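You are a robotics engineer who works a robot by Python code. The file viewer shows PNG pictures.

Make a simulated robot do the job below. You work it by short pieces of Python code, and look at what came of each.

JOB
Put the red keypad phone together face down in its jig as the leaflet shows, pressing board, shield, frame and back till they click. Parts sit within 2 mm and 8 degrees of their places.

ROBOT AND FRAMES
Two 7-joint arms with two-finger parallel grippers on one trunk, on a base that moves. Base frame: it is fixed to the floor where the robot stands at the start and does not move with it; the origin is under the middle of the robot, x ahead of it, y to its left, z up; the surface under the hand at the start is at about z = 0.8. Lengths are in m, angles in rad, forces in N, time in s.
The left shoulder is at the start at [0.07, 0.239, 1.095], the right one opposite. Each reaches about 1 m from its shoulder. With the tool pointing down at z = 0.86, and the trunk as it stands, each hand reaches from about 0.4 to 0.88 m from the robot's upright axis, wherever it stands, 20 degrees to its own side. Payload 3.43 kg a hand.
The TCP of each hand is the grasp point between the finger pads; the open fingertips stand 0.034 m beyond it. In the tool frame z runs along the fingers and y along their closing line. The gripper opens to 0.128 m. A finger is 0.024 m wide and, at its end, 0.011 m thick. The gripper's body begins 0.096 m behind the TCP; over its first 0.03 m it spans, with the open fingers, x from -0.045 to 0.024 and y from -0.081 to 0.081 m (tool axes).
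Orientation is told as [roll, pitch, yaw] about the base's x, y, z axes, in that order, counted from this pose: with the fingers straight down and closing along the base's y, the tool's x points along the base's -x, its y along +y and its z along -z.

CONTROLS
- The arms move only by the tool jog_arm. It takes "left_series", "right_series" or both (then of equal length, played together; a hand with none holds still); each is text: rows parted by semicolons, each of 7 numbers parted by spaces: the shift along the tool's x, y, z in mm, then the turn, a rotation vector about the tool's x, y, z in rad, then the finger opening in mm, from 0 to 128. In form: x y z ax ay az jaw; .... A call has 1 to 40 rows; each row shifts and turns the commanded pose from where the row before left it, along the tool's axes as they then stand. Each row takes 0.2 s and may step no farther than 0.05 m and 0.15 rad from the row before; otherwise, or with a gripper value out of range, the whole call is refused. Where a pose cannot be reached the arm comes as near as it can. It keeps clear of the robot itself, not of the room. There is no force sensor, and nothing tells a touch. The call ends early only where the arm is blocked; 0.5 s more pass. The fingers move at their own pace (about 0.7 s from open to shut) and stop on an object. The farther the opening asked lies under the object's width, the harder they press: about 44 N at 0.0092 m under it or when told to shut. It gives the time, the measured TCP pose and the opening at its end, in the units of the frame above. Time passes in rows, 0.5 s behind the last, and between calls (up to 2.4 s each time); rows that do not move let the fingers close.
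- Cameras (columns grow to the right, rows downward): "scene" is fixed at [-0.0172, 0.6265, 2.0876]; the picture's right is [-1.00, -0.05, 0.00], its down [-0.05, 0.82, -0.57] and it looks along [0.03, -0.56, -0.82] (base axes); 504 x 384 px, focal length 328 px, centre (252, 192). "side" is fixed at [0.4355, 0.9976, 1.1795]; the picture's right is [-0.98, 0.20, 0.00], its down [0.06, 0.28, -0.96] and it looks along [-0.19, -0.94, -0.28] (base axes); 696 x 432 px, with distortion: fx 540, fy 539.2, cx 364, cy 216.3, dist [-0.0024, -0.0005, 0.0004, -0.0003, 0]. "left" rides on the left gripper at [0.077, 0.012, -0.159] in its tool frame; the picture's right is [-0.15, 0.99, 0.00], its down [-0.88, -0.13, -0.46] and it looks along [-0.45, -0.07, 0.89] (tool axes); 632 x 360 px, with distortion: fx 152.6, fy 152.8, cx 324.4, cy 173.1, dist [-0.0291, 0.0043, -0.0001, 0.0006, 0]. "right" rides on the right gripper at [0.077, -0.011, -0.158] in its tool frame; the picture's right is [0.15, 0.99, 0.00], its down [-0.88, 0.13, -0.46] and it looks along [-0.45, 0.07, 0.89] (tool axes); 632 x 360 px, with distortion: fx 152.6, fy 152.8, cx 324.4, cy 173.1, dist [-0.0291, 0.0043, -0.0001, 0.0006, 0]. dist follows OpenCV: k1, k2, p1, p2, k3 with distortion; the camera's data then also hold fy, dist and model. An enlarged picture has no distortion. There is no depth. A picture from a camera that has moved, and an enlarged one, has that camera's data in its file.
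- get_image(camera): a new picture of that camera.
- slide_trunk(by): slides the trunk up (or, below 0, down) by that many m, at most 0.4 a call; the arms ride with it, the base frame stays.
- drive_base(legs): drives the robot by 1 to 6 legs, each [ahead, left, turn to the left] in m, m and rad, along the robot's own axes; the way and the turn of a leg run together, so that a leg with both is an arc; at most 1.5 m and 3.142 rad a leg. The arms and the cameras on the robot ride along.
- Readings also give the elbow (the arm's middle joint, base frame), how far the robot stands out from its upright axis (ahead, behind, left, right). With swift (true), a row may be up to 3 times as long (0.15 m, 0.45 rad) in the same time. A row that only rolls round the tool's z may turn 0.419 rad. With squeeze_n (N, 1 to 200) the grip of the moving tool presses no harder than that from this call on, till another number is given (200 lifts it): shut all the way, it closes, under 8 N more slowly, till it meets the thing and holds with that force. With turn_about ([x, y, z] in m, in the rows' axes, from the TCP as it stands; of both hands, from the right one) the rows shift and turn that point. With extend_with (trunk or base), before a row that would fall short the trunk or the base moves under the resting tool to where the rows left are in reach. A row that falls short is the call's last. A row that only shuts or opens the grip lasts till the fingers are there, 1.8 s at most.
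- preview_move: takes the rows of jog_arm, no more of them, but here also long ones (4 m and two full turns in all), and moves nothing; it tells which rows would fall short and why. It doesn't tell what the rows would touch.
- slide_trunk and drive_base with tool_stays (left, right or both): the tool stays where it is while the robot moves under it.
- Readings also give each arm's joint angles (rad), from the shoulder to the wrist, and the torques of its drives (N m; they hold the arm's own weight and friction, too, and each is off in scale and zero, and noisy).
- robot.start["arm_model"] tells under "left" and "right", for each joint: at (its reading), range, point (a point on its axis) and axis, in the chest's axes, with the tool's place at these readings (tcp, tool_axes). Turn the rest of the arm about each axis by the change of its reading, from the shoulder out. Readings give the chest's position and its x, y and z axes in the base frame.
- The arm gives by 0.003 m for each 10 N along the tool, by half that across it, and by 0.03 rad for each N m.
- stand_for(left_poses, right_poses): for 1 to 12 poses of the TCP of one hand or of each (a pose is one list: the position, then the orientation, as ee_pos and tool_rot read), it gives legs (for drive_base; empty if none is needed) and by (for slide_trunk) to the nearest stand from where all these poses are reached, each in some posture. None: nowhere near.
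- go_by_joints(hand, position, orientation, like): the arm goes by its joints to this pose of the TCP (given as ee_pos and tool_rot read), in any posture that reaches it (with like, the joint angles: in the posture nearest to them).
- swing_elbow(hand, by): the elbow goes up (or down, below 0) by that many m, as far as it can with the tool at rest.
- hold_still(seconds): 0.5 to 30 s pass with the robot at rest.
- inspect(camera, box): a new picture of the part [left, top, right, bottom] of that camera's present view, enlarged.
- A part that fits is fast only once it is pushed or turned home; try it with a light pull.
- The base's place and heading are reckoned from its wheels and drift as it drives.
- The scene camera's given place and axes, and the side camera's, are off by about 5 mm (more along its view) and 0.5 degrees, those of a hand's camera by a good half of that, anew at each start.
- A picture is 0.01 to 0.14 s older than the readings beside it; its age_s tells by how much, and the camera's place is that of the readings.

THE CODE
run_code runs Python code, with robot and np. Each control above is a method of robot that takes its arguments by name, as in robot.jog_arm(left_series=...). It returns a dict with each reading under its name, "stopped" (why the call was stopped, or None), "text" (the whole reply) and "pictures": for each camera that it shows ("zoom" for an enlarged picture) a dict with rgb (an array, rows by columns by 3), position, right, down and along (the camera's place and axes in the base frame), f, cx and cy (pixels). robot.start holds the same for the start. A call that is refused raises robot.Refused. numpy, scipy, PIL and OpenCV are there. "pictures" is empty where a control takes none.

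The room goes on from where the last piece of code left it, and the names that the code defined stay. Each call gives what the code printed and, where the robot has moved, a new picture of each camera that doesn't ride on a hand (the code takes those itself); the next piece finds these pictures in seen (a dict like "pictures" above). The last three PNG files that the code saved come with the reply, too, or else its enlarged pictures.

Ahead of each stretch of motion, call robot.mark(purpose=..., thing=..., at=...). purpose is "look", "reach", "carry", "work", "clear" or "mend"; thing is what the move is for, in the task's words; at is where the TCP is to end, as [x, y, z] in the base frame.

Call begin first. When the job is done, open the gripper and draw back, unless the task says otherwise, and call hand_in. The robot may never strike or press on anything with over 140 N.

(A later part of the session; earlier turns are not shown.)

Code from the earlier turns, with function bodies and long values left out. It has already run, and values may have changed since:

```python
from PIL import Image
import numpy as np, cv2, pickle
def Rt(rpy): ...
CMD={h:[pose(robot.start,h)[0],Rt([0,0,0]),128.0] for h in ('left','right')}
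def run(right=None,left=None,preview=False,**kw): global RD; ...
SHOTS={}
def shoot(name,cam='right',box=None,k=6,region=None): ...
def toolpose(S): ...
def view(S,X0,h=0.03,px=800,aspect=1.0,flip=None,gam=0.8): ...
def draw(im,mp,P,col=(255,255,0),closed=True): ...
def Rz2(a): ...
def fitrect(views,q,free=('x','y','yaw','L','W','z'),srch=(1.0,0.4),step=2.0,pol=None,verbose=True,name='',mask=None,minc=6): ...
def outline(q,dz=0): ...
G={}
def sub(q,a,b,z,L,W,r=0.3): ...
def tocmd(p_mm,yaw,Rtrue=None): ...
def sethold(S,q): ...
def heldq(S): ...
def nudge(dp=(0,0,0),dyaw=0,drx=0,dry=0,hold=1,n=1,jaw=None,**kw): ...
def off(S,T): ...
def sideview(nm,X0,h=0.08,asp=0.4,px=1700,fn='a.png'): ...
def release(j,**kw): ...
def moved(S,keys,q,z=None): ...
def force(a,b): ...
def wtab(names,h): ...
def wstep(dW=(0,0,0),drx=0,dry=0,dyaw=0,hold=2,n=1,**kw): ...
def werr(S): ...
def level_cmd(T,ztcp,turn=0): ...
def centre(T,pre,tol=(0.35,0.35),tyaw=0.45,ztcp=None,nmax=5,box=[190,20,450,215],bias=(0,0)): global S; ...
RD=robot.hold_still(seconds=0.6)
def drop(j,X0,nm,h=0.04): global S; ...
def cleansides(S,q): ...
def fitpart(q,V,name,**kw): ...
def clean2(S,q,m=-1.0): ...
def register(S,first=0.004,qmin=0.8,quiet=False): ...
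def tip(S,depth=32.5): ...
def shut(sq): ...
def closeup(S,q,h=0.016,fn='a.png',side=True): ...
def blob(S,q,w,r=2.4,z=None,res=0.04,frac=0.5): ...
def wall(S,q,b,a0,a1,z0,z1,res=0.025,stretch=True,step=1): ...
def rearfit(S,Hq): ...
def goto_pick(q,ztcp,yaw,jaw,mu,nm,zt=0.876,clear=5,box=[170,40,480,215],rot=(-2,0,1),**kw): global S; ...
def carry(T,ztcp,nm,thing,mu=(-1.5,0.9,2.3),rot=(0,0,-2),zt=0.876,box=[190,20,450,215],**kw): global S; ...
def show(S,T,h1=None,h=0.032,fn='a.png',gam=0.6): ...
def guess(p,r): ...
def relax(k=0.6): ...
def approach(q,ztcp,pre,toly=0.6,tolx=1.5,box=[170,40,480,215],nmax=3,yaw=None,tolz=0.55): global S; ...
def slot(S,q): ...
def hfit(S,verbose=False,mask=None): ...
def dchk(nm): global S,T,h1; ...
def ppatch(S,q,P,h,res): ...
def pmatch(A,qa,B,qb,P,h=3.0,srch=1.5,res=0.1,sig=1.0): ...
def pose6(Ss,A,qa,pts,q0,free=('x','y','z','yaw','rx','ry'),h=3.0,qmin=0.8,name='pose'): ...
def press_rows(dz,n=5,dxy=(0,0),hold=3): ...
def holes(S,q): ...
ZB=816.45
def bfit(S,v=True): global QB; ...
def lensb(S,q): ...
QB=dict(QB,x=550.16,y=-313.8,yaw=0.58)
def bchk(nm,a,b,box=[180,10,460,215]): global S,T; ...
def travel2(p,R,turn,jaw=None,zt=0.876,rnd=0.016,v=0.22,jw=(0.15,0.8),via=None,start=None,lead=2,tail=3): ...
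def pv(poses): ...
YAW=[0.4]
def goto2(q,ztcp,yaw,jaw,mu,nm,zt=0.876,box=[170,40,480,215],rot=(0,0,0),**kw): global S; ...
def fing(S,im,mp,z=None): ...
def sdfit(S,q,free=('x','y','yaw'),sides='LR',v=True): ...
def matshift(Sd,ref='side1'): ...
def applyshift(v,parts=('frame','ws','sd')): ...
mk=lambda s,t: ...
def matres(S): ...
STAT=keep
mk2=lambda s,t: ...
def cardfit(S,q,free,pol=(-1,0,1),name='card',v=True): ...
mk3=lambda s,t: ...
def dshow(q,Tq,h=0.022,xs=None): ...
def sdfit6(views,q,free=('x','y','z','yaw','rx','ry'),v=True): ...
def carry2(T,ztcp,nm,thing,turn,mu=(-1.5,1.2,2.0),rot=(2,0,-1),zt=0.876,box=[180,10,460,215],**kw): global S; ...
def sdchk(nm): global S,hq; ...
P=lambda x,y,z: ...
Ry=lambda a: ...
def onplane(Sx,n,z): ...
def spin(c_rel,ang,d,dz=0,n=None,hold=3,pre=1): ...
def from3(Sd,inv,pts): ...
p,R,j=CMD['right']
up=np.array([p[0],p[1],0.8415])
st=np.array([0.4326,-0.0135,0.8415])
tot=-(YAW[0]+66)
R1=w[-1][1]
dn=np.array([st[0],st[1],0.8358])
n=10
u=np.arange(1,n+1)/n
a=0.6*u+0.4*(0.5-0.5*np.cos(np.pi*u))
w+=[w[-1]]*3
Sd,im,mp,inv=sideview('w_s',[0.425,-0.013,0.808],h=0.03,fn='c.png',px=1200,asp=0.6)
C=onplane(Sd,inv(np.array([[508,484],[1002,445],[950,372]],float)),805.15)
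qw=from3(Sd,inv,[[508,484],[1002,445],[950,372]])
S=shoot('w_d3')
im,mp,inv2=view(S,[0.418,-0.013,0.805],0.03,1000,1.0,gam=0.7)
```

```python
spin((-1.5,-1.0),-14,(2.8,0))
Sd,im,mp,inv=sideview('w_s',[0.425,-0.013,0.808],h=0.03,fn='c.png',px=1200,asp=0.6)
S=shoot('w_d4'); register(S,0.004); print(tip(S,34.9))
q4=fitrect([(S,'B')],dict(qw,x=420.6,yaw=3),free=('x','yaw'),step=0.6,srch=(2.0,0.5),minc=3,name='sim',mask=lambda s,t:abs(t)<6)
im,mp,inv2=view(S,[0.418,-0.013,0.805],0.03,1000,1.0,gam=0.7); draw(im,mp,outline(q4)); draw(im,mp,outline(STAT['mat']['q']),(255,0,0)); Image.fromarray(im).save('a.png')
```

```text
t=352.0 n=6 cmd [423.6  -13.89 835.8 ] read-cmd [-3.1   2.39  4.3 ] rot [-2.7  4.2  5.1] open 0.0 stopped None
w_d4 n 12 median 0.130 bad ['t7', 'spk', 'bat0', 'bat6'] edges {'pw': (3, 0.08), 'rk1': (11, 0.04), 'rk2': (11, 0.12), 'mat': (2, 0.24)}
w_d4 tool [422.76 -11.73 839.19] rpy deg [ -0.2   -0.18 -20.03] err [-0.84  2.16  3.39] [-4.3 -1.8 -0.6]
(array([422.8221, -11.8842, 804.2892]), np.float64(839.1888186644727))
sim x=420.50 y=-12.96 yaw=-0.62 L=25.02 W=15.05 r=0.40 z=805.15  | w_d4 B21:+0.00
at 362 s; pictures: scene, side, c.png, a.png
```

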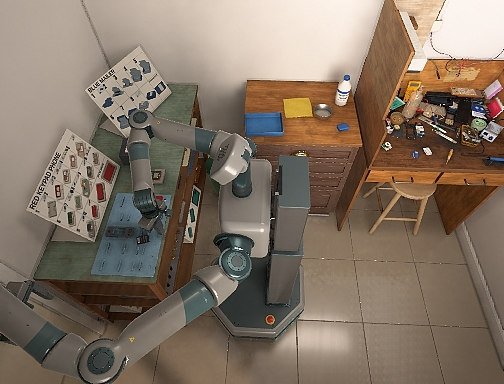

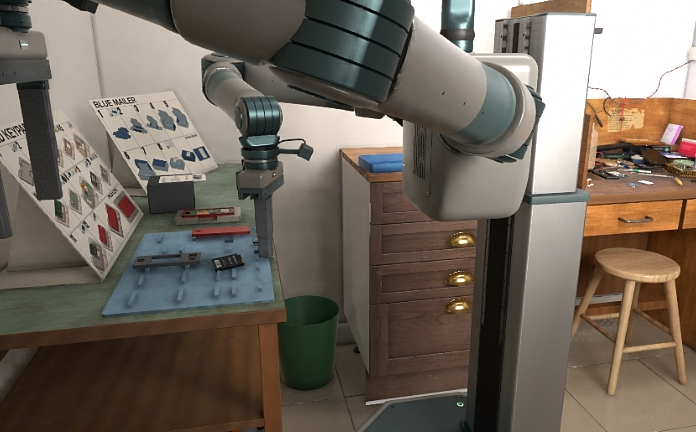

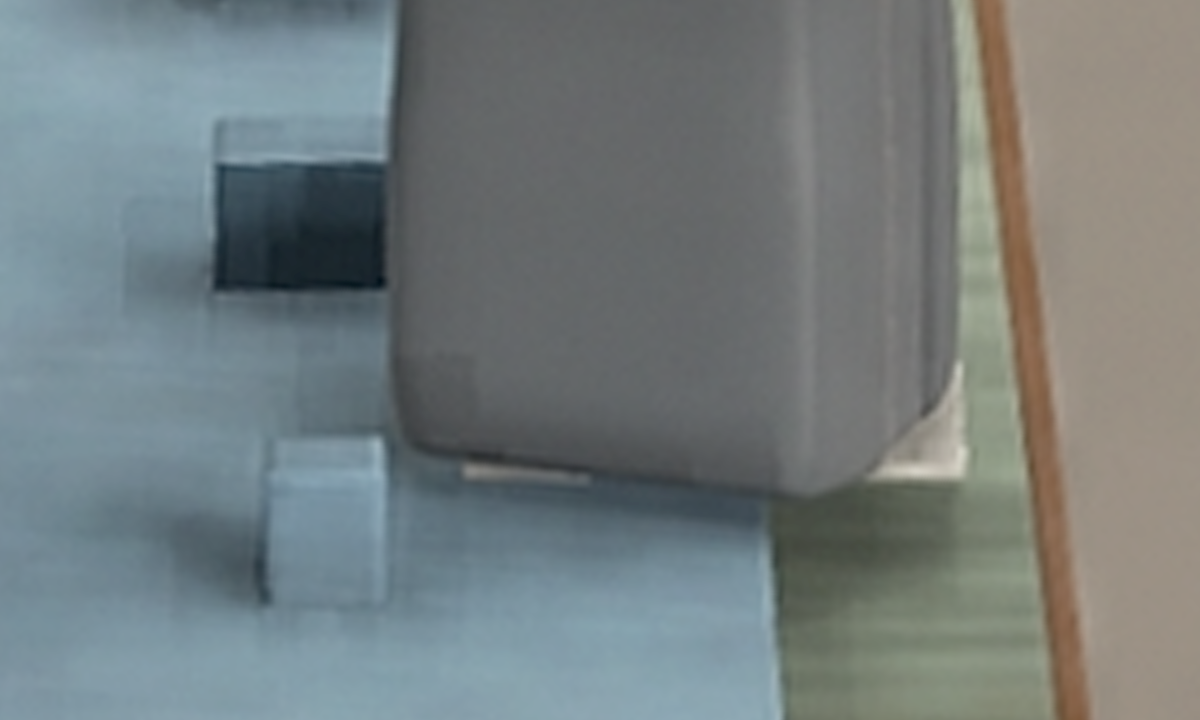

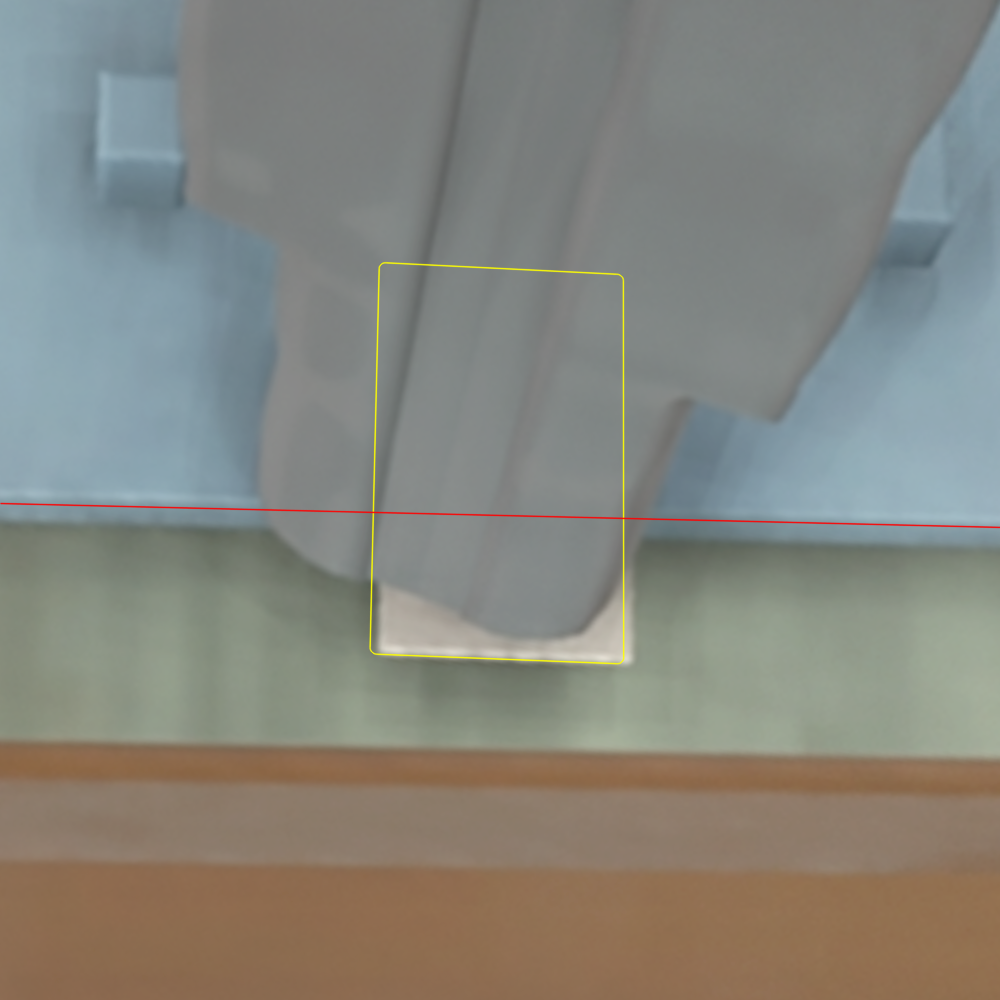

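```python
robot.mark(purpose='reach',thing='white SIM',at=[0.404,-0.0134,0.8363])
p,R,j=CMD['right']; R0=Ry(0.3)
tgt=P(405.3,-15.6,841.5)
w=[(p+[0,0,0.003],R,0),(p+[0,0,0.0065],R,0),(p+[0,0,0.009],R,3)]
for x,jj in ((0.2,12),(0.55,22),(0.85,22),(1,22)):
    w.append((p+[0,0,0.009]+(tgt+[0,0,0.002]-p-[0,0,0.009])*x,Rz2(np.radians(20.3*min(1,x*1.0)))@R,jj))
w+=[(tgt,w[-1][1],22)]*4
run(right=w); YAW[0]=0.3
Sd,im,mp,inv=sideview('w_s',[0.415,-0.013,0.808],h=0.03,fn='c.png',px=1200,asp=0.6)
S=shoot('w_p0'); register(S,0.004); print(tip(S,34.9),RD['right_ee_pos'])
q5=fitrect([(S,'BLRF')],dict(q4,y=-13.5),free=('x','y','yaw'),step=0.8,srch=(2.0,0.5),minc=3,name='sim',mask=lambda s,t:not((s=='R' and t>8) or (s=='F' and t<-3.5)))
im,mp,inv2=view(S,[0.412,-0.013,0.805],0.03,1000,1.0,gam=0.7); draw(im,mp,outline(q5)); draw(im,mp,outline(STAT['mat']['q']),(255,0,0)); fing(S,im,mp,z=804.3); Image.fromarray(im).save('a.png')
```

```text
t=364.9 n=11 cmd [405.3 -15.6 841.5] read-cmd [-1.6  1.9  0.9] rot [-3.   3.   0.8] open 22.1 stopped None
w_p0 n 5 median 0.165 bad ['t7', 'rng'] edges {'mat': (8, 0.14)}
w_p0 tool [404.75 -13.09 844.09] rpy deg [-0.03  0.43  0.27] err [-0.55  2.51  2.59] [-0.6  7.6 -0.5]
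(array([404.4812, -13.108 , 809.194 ]), np.float64(844.0930049999685)) [0.4037, -0.0137, 0.8424]
sim x=420.44 y=-12.41 yaw=-0.55 L=25.02 W=15.05 r=0.40 z=805.15  | w_p0 F14:+0.22 B18:+0.03 L30:+0.03 R25:+0.05
at 365 s; pictures: scene, side, c.png, a.png
```

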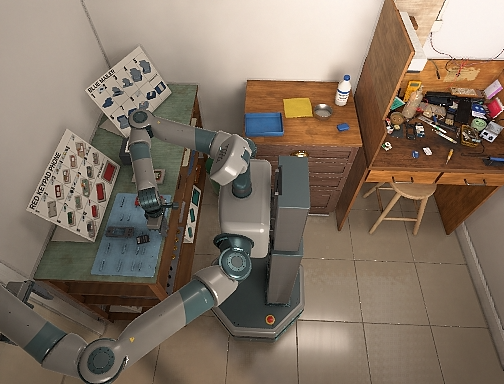

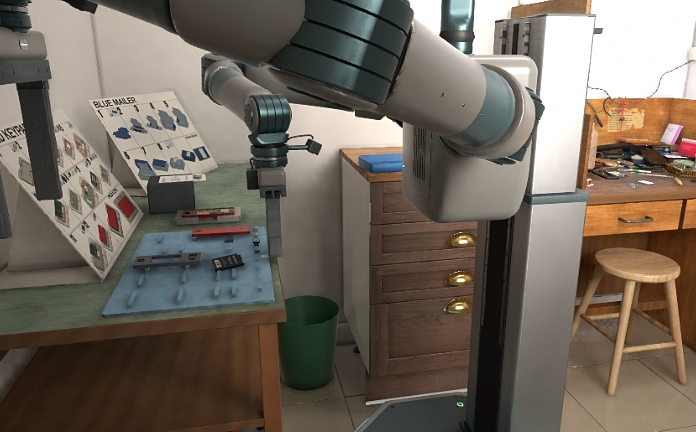

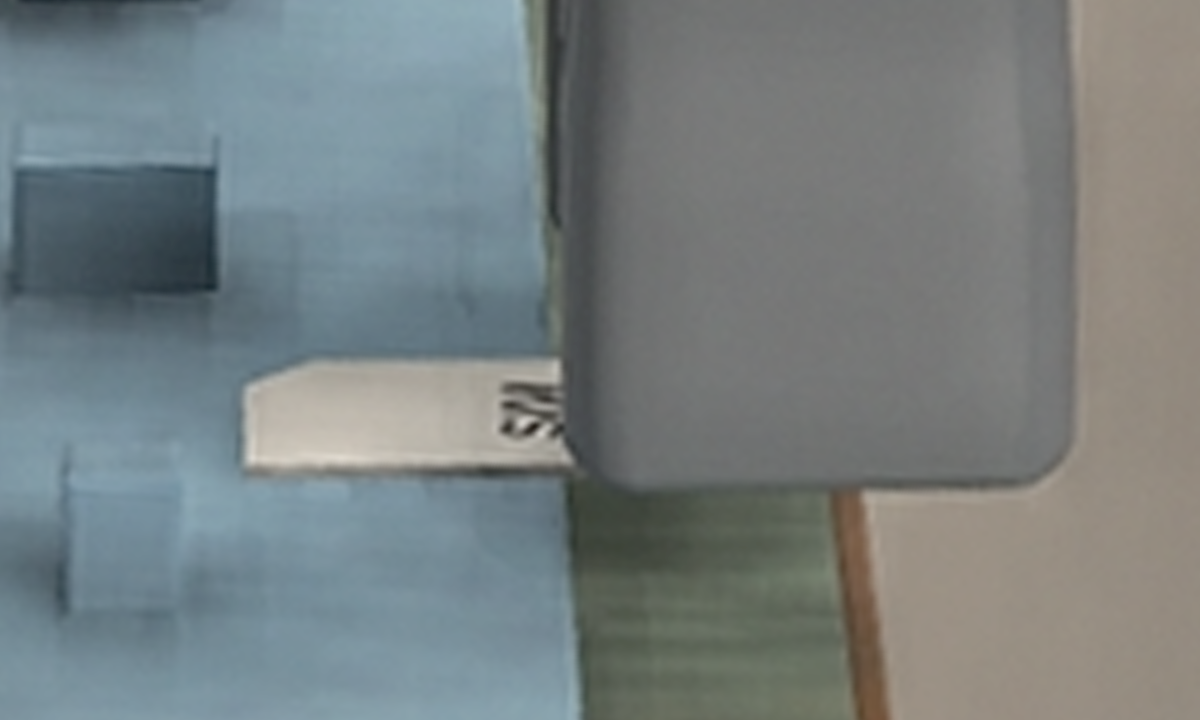

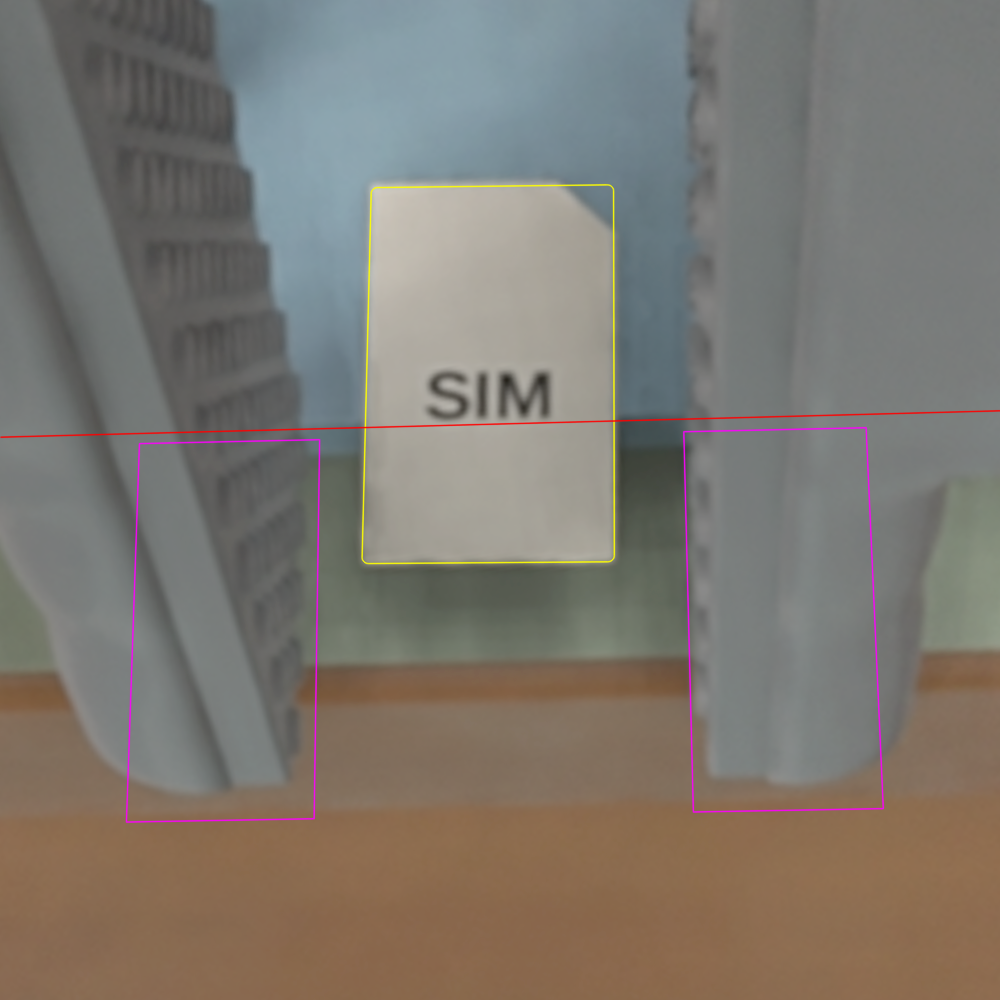

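```python
def silz(Sd,inv,px,row,y):
    r=Sd.ray(inv(np.array([[px,row]],float)))[0]; t=(y/1000-Sd.t[1])/r[1]; return (Sd.t+r*t)*1000
print(silz(Sd,inv,830,488,7.0), silz(Sd,inv,565,400,5),silz(Sd,inv,1078,400,5), onplane(Sd,inv(np.array([[572,500],[545,330]],float)),804.25))
nudge((-0.5,0.3,-7.0),n=3,hold=3)
Sd,im,mp,inv=sideview('w_s',[0.415,-0.013,0.808],h=0.03,fn='c.png',px=1200,asp=0.6)
S=shoot('w_p1'); register(S,0.004); print(tip(S,34.9),RD['right_ee_pos'])
q5=fitrect([(S,'BLRF')],q5,free=('x','y','yaw'),step=0.8,srch=(2.0,0.5),minc=3,name='sim',mask=lambda s,t:not((s=='R' and t>8) or (s=='F' and t<-3.5)))
im,mp,inv2=view(S,[0.412,-0.013,0.805],0.03,1000,1.0,gam=0.7); draw(im,mp,outline(q5)); draw(im,mp,outline(STAT['mat']['q']),(255,0,0)); fing(S,im,mp,z=804.3); Image.fromarray(im).save('a.png')
```

```text
[404.1179   7.     808.5763] [417.0977   5.     812.5466] [391.8719   5.     812.3508] [[416.5973  -3.1068 804.25  ]
 [417.4819 -27.6445 804.25  ]]
t=366.2 n=6 cmd [404.8 -15.3 834.5] read-cmd [-1.6  1.6  1.5] rot [-3.   3.   0.8] open 22.1 stopped None
w_p1 n 4 median 0.055 bad ['rng'] edges {'mat': (4, 0.12)}
w_p1 tool [403.78 -12.6  837.93] rpy deg [-0.16  0.96  0.29] err [-1.02  2.7   3.43] [-2.8 16.8 -0.2]
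(array([403.1909, -12.702 , 803.0346]), np.float64(837.9295109204947)) [0.4032, -0.0137, 0.836]
sim x=420.37 y=-12.33 yaw=-0.42 L=25.02 W=15.05 r=0.40 z=805.15  | w_p1 F14:+0.09 B18:+0.07 L30:+0.05 R25:+0.07
at 366 s; pictures: scene, side, c.png, a.png
```

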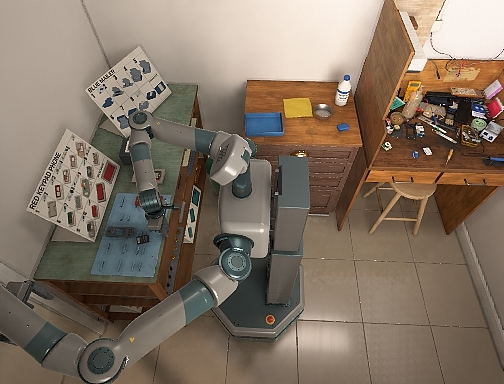

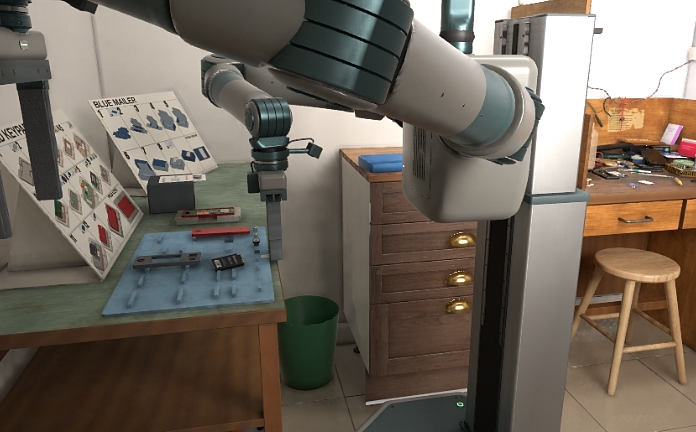

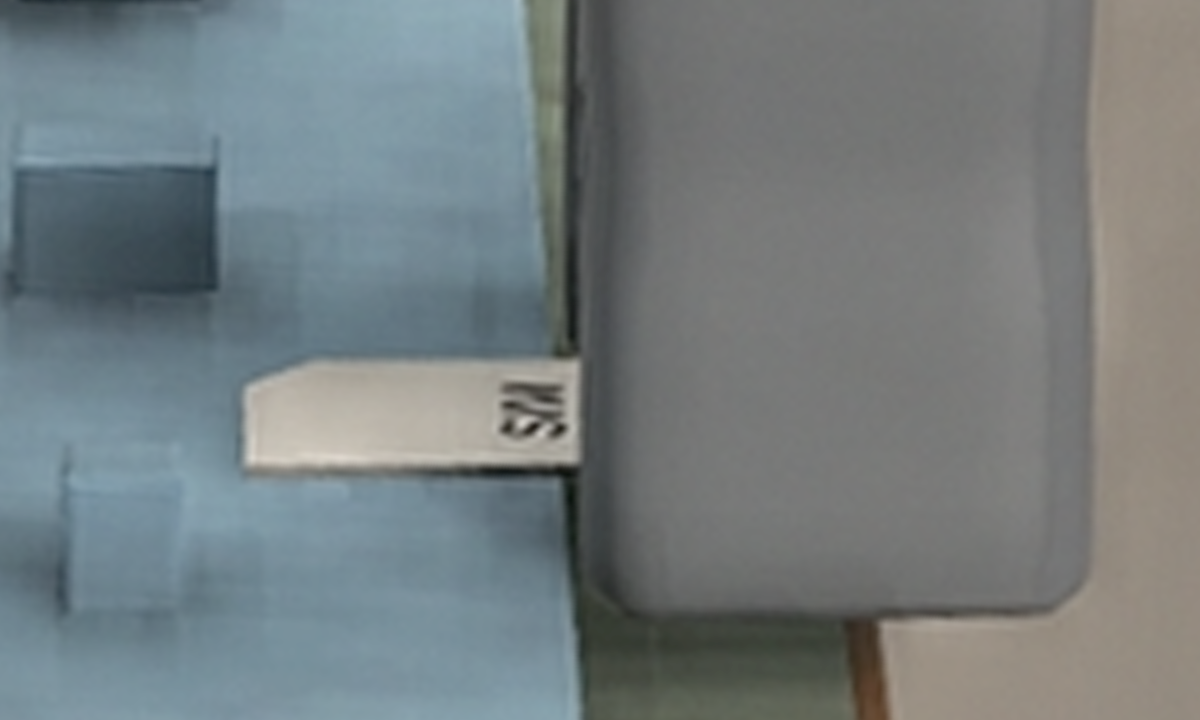

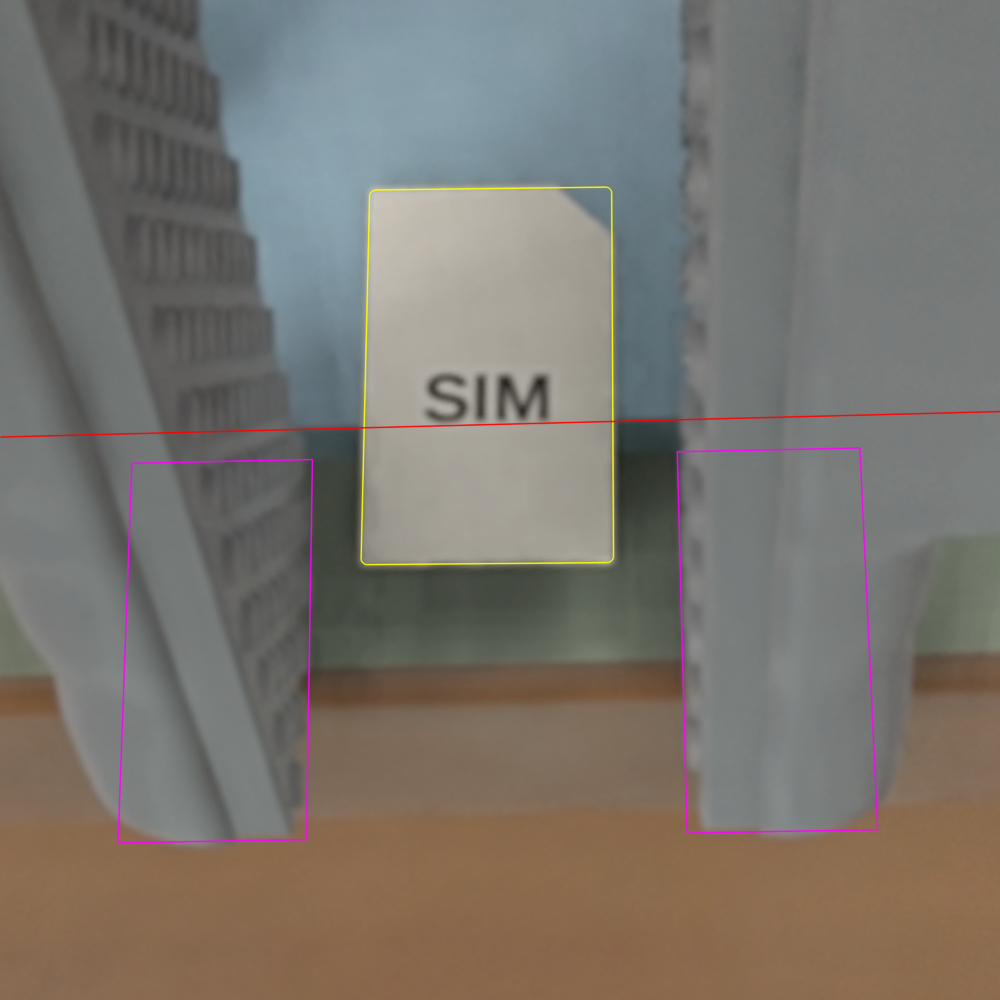

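```python
print(silz(Sd,inv,830,617,7.0))
release(12.8,squeeze_n=1.5)
Sd,im,mp,inv=sideview('w_s',[0.415,-0.013,0.808],h=0.03,fn='c.png',px=1200,asp=0.6)
S=shoot('w_grip'); register(S,0.004); print(tip(S,34.9),RD['right_ee_pos'])
im,mp,inv2=view(S,[0.412,-0.013,0.805],0.03,1000,1.0,gam=0.7); draw(im,mp,outline(q5)); Image.fromarray(im).save('a.png')
```

```text
[404.0928   7.     801.7931]
t=367.8 n=1 cmd [404.8 -15.3 834.5] read-cmd [-0.6  1.8  2.6] rot [-3.   3.   0.8] open 14.8 stopped None
w_grip n 4 median 0.082 bad ['rng'] edges {'mat': (5, 0.1)}
w_grip tool [404.67 -12.69 837.86] rpy deg [-0.18  0.97  0.24] err [-0.13  2.61  3.36] [-3.2 17.  -1. ]
(array([404.0737, -12.8049, 802.9661]), np.float64(837.8609408825625)) [0.4042, -0.0135, 0.8371]
at 368 s; pictures: scene, side, c.png, a.png
```

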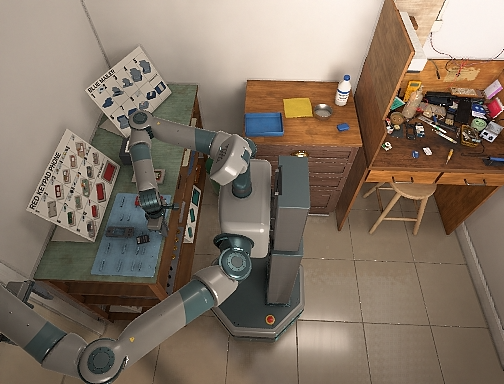

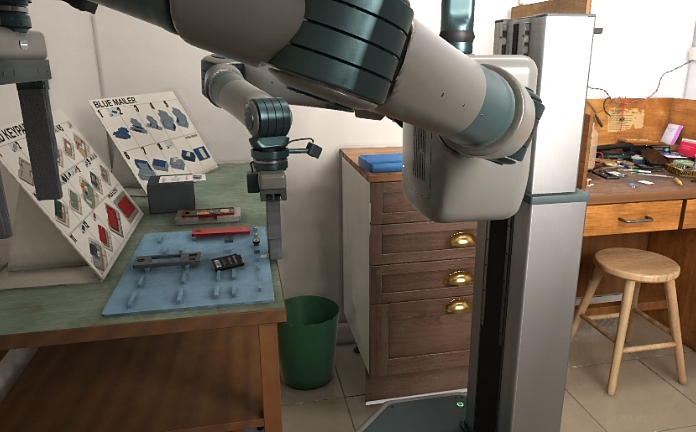

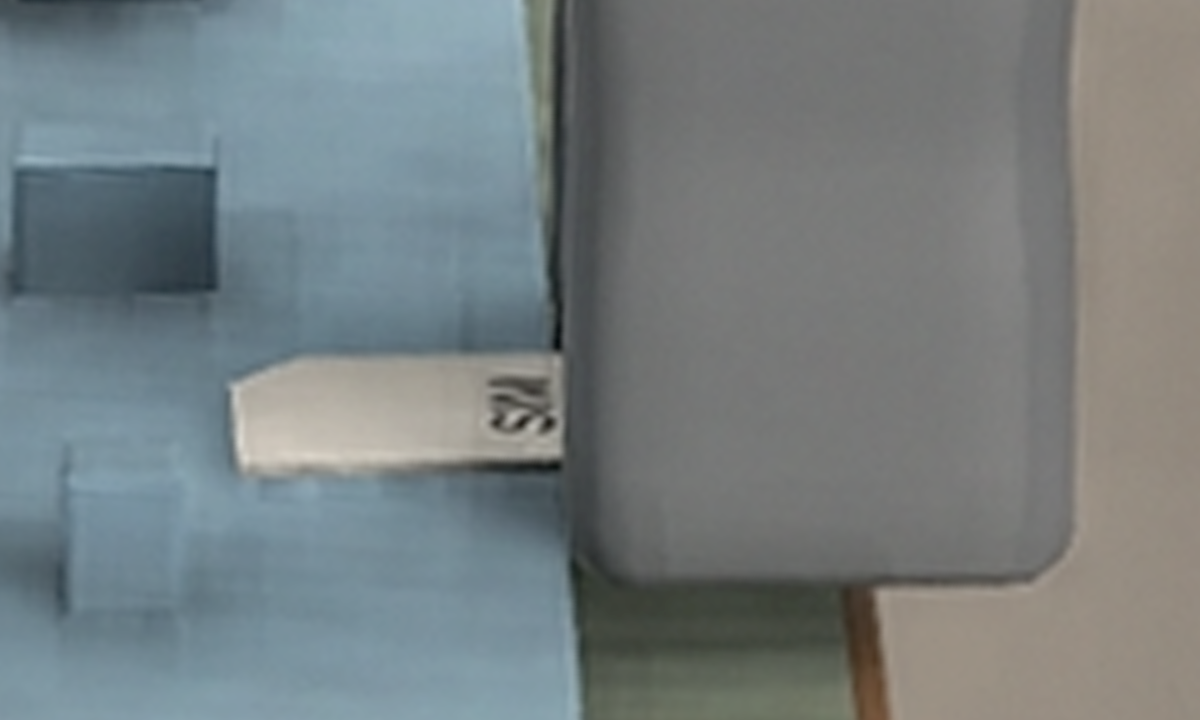

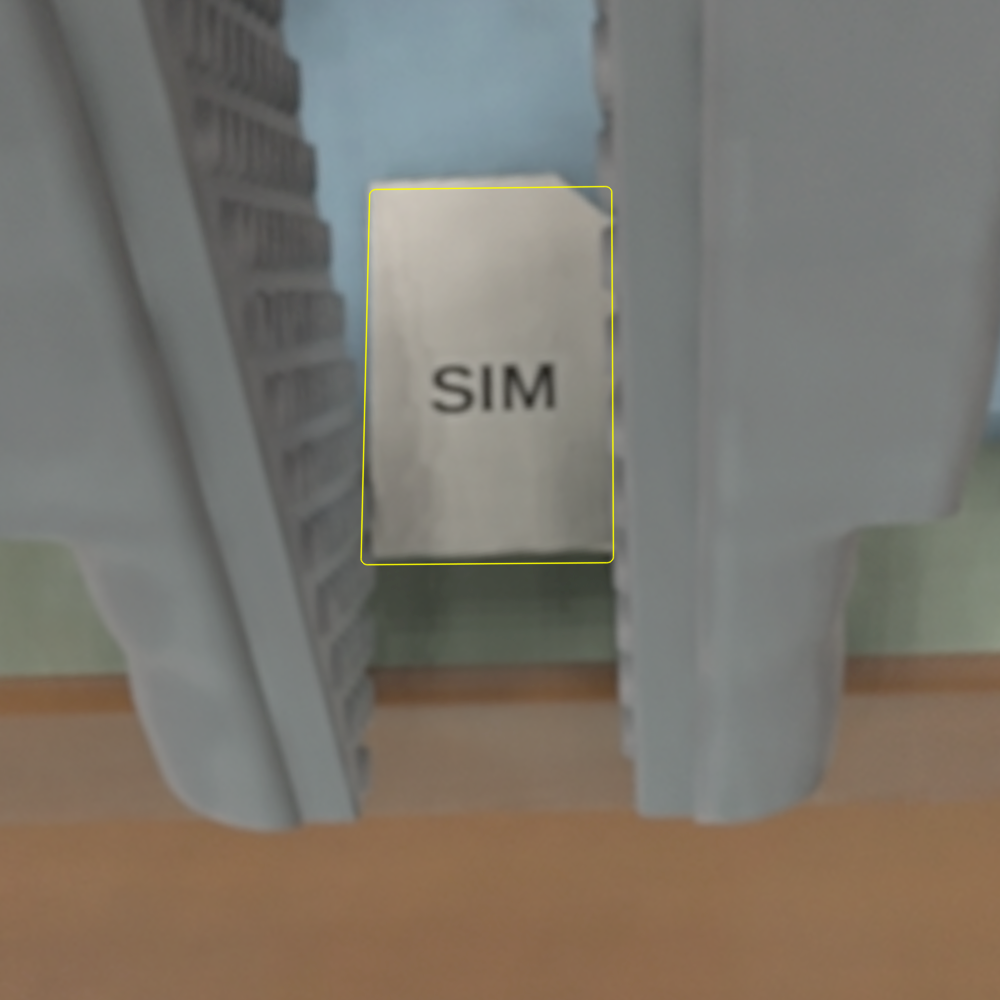

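```python
robot.mark(purpose='carry',thing='white SIM',at=[0.546,-0.3222,0.8545])
p,R,j=CMD['right']
w=[(p+np.array(d)/1000,R,j) for d in ((0,0,3),(0,0,9),(3,0,16),(10,0,22),(10,0,22),(10,0,22))]
run(right=w)
Sd,im,mp,inv=sideview('w_s',[0.425,-0.013,0.822],h=0.03,fn='c.png',px=1200,asp=0.6)
S=shoot('w_up'); register(S,0.004); print(tip(S,34.9),RD['right_ee_pos'])
ims=[]
for k in ['w_grip','w_up']:
    Sx=SHOTS[k]; p,R=toolpose(Sx); X0=p+R@np.array([-0.014,0,0.031]); im,mp,_=view(Sx,X0,0.02,800,1.0,gam=0.7); ims.append(im)
Image.fromarray(np.hstack(ims)).save('a.png')
```

```text
t=369.1 n=6 cmd [414.8 -15.3 856.5] read-cmd [-1.4  1.5  2.4] rot [-3.   3.   0.8] open 14.8 stopped None
w_up n 8 median 0.145 bad ['t7', 'rng', 'u14'] edges {'rk2': (8, 0.01), 'mat': (9, 0.1)}
w_up tool [415.09 -12.54 858.01] rpy deg [-0.29  0.49  0.06] err [0.29 2.76 1.51] [-5.1  8.6 -4.1]
(array([414.7861, -12.7155, 823.1131]), np.float64(858.0113041813462)) [0.4134, -0.0138, 0.8589]
at 369 s; pictures: scene, side, c.png, a.png
```

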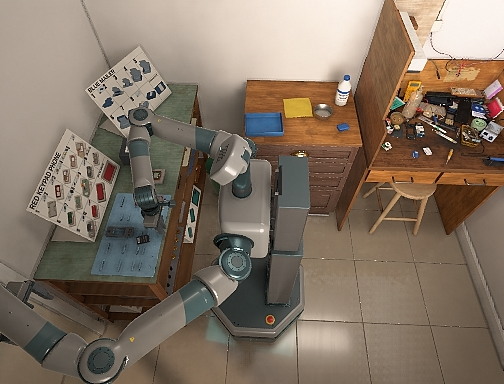

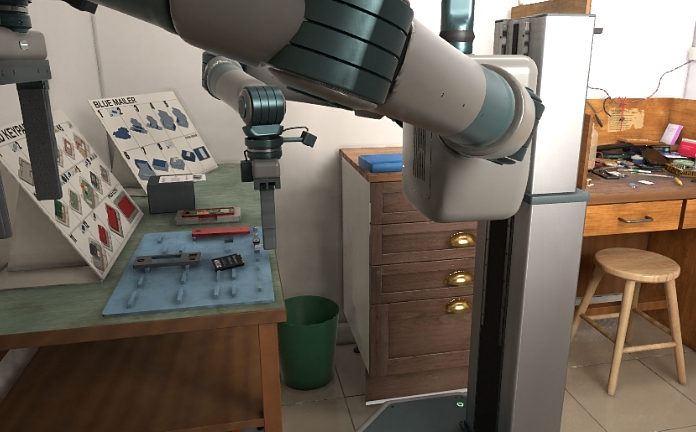

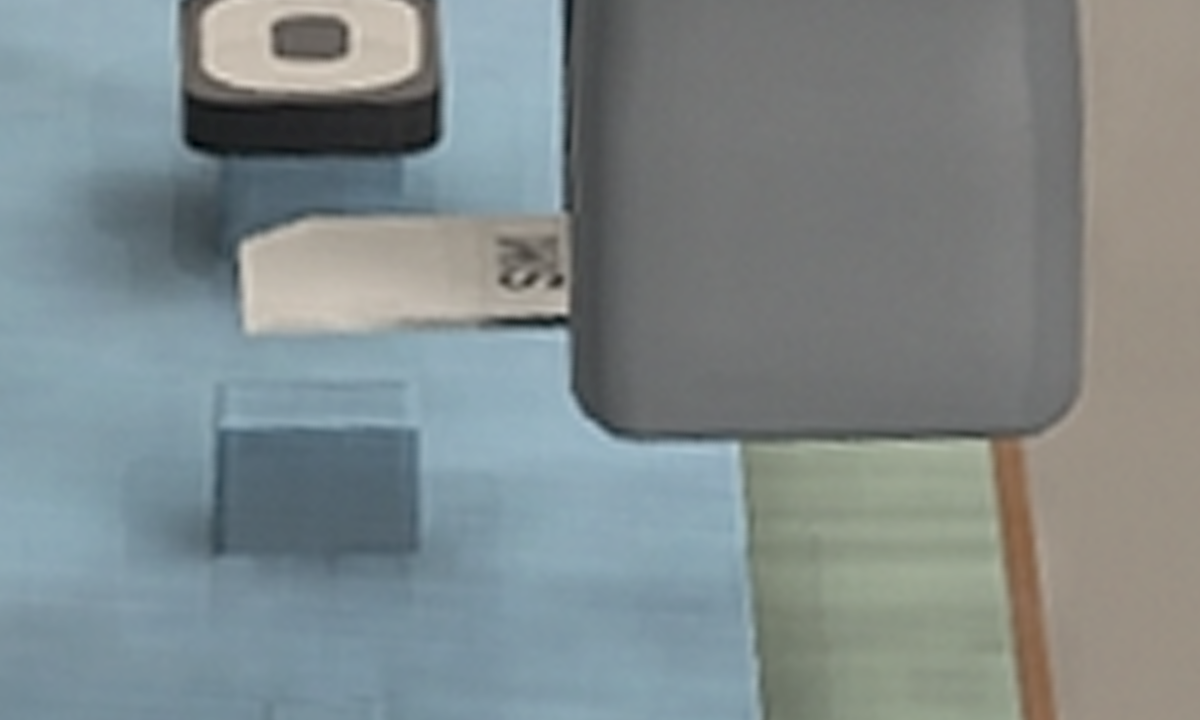

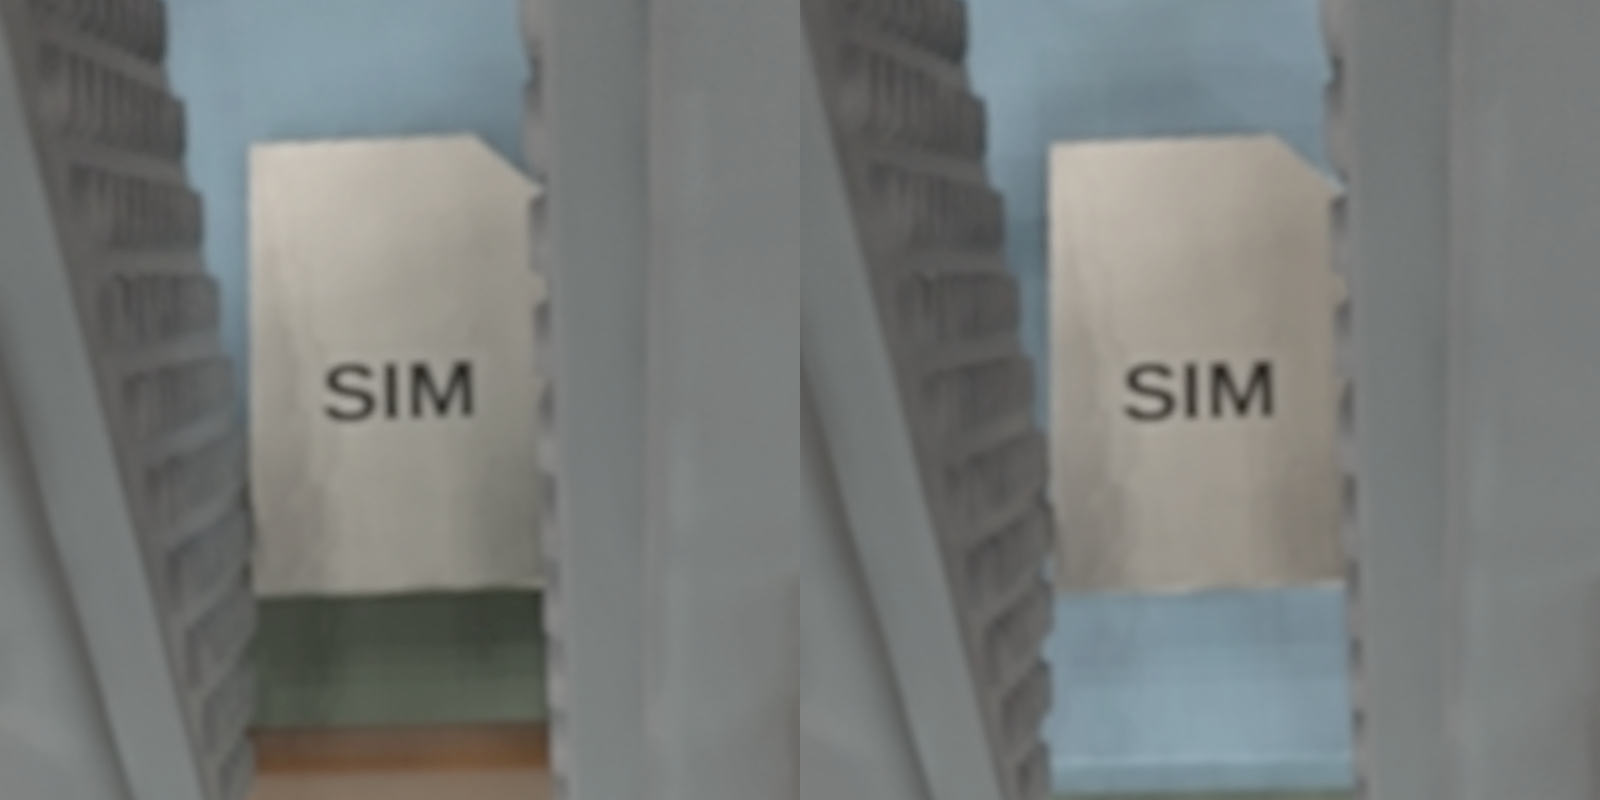

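```python
FB=np.array([-28.8,0,31.8])/1000
Rt_=Rt([0,np.radians(16),np.radians(0.7)])
ptool=np.array([575.0,-322.1,820.0])-Rt_@FB*1000; print(ptool)
guess((-1.5,1.9,1.2),(2,-2,-2)); p,R=tocmd(ptool,0,Rtrue=Rt_)
robot.mark(purpose='carry',thing='white SIM',at=list(ptool/1000-[0,0,0.003]))
w=travel2(p+[0,0,0.003],R,0.4,zt=0.876,rnd=0.014,via=[[0.47,-0.08,0.876]]); w+=[(p,R,w[-1][2])]*4
print(len(w),run(right=w,preview=True))
run(right=w); YAW[0]=0.7
S=shoot('w_h1',box=[190,20,450,215]); register(S,0.004); bfit(S)
Sd,im2,mp2,inv=sideview('w_s1',[0.560,-0.320,0.821],h=0.03,fn='c.png',px=1200,asp=0.6)
pt,Rr=toolpose(S); c=(pt+Rr@np.array([-16.3,0,31.0])/1000)*1000
qh=dict(G['ws'],x=c[0],y=c[1],z=c[2],yaw=0.7,rx=0,ry=16)
mk=lambda s,t:not((s=='R' and t>8) or (s=='F' and t<-3.5))
qh=fitrect([(S,'BLF')],qh,free=('x','y','yaw'),step=0.8,srch=(1.5,0.5),minc=3,name='sim',mask=mk)
T=sub(QB,13.05,-8.75,ZB+1,25.6,15.6)
im,mp,_=view(S,c/1000,0.025,1000,1.0,gam=0.7); draw(im,mp,outline(qh)); draw(im,mp,outline(T),(0,255,255)); Image.fromarray(im).save('a.png')
draw(im2,mp2,outline(qh)); draw(im2,mp2,outline(T),(0,255,255)); Image.fromarray(im2).save('c.png')
```

```text
[ 556.0823 -322.3311  858.5065]
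16 every row is in reach
t=372.9 n=16 cmd [ 557.58 -324.23  857.31] read-cmd [-2.48  2.13  1.69] rot [ 1.  -1.3 -0.9] open 14.8 stopped None
w_h1 n 25 median 0.062 bad ['rng'] edges {'jig': (28, 0.07)}
w_h1 tool [ 555.45 -322.36  858.57] rpy deg [ 0.1  15.77  0.87] err [-2.13  1.87  1.26] [ 3.7 -5.9  0.5]
   board 12 rms 0.089 x=549.12 y=-313.67 z=816.45 yaw=0.76 rx=0.00 ry=0.00
sim x=562.51 y=-322.13 yaw=1.96 L=25.02 W=15.05 r=0.40 z=824.31 rx=0.00 ry=16.00  | w_h1 F8:+0.38 B18:+0.01 L29:+0.00
at 373 s; pictures: scene, side, a.png, c.png
```

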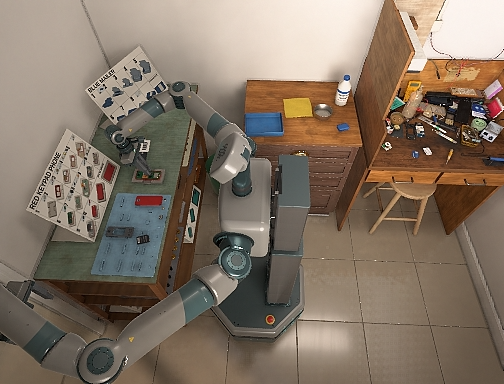

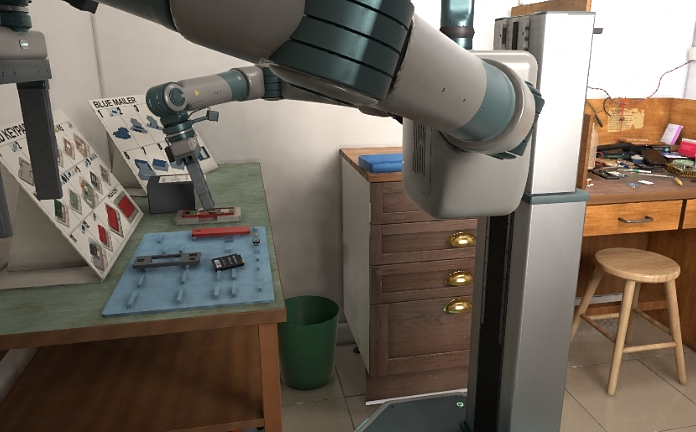

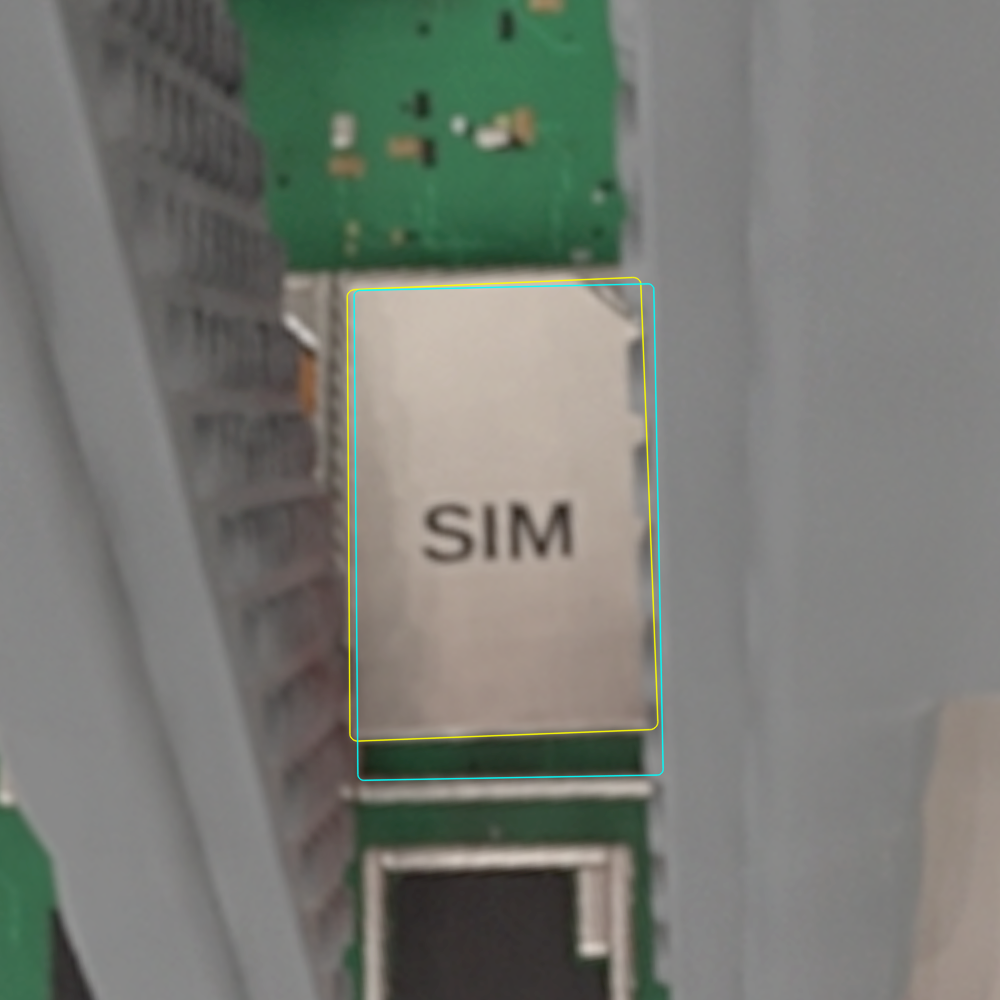

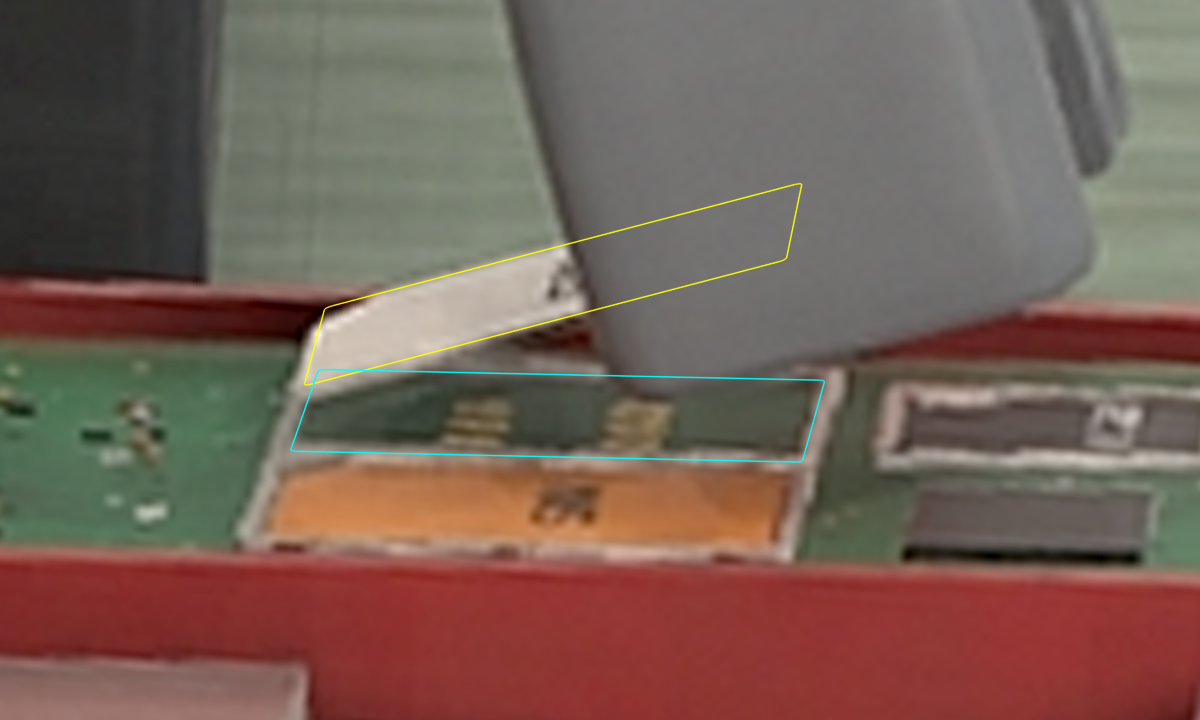

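```python
sethold(S,qh)
Su=SHOTS['w_up']; qu=heldq(Su)
qa=fitrect([(Su,'BLFR')],qu,free=('x','y','yaw'),step=0.6,srch=(0.8,0.35),minc=3,name='up',mask=lambda s,t:not((s=='R' and not (3.5<t<8)) or (s=='F' and t<-3.5)))
qb=fitrect([(Su,'BLF')],qu,free=('x','y','yaw','rx','z'),step=0.6,srch=(0.8,0.35),minc=3,name='up',mask=mk)
im,mp,_=view(Su,[qu['x']/1000,qu['y']/1000,qu['z']/1000],0.018,1000,1.0,gam=0.9); draw(im,mp,outline(qa)); Image.fromarray(im).save('a.png')
Sds=SHOTS['w_s']; 
sethold(Su,qa); hq=heldq(S); print(hq)
```

```text
in hand [-16.11   0.07  31.05] [-0.39  0.23  1.05]
up x=431.16 y=-12.63 yaw=0.82 L=25.02 W=15.05 r=0.40 z=826.82 rx=-0.68 ry=0.73  | w_up F17:+0.02 B23:+0.10 L40:+0.00 R8:+0.05
up x=430.59 y=-12.72 yaw=0.82 L=25.02 W=15.05 r=0.40 z=827.94 rx=-0.73 ry=0.73  | w_up F17:-0.00 B21:-0.01 L40:+0.00
in hand [-16.34   0.04  31.05] [-0.39  0.23  0.76]
{'x': np.float64(562.7346029454088), 'y': np.float64(-322.1545258933187), 'yaw': np.float64(1.6652469283758542), 'L': 25.024766705023723, 'W': 15.05079063231949, 'r': 0.4, 'z': np.float64(824.2448572321215), 'rx': np.float64(-0.07885857597630225), 'ry': np.float64(16.003203705714046)}
at 373 s; pictures: a.png
```

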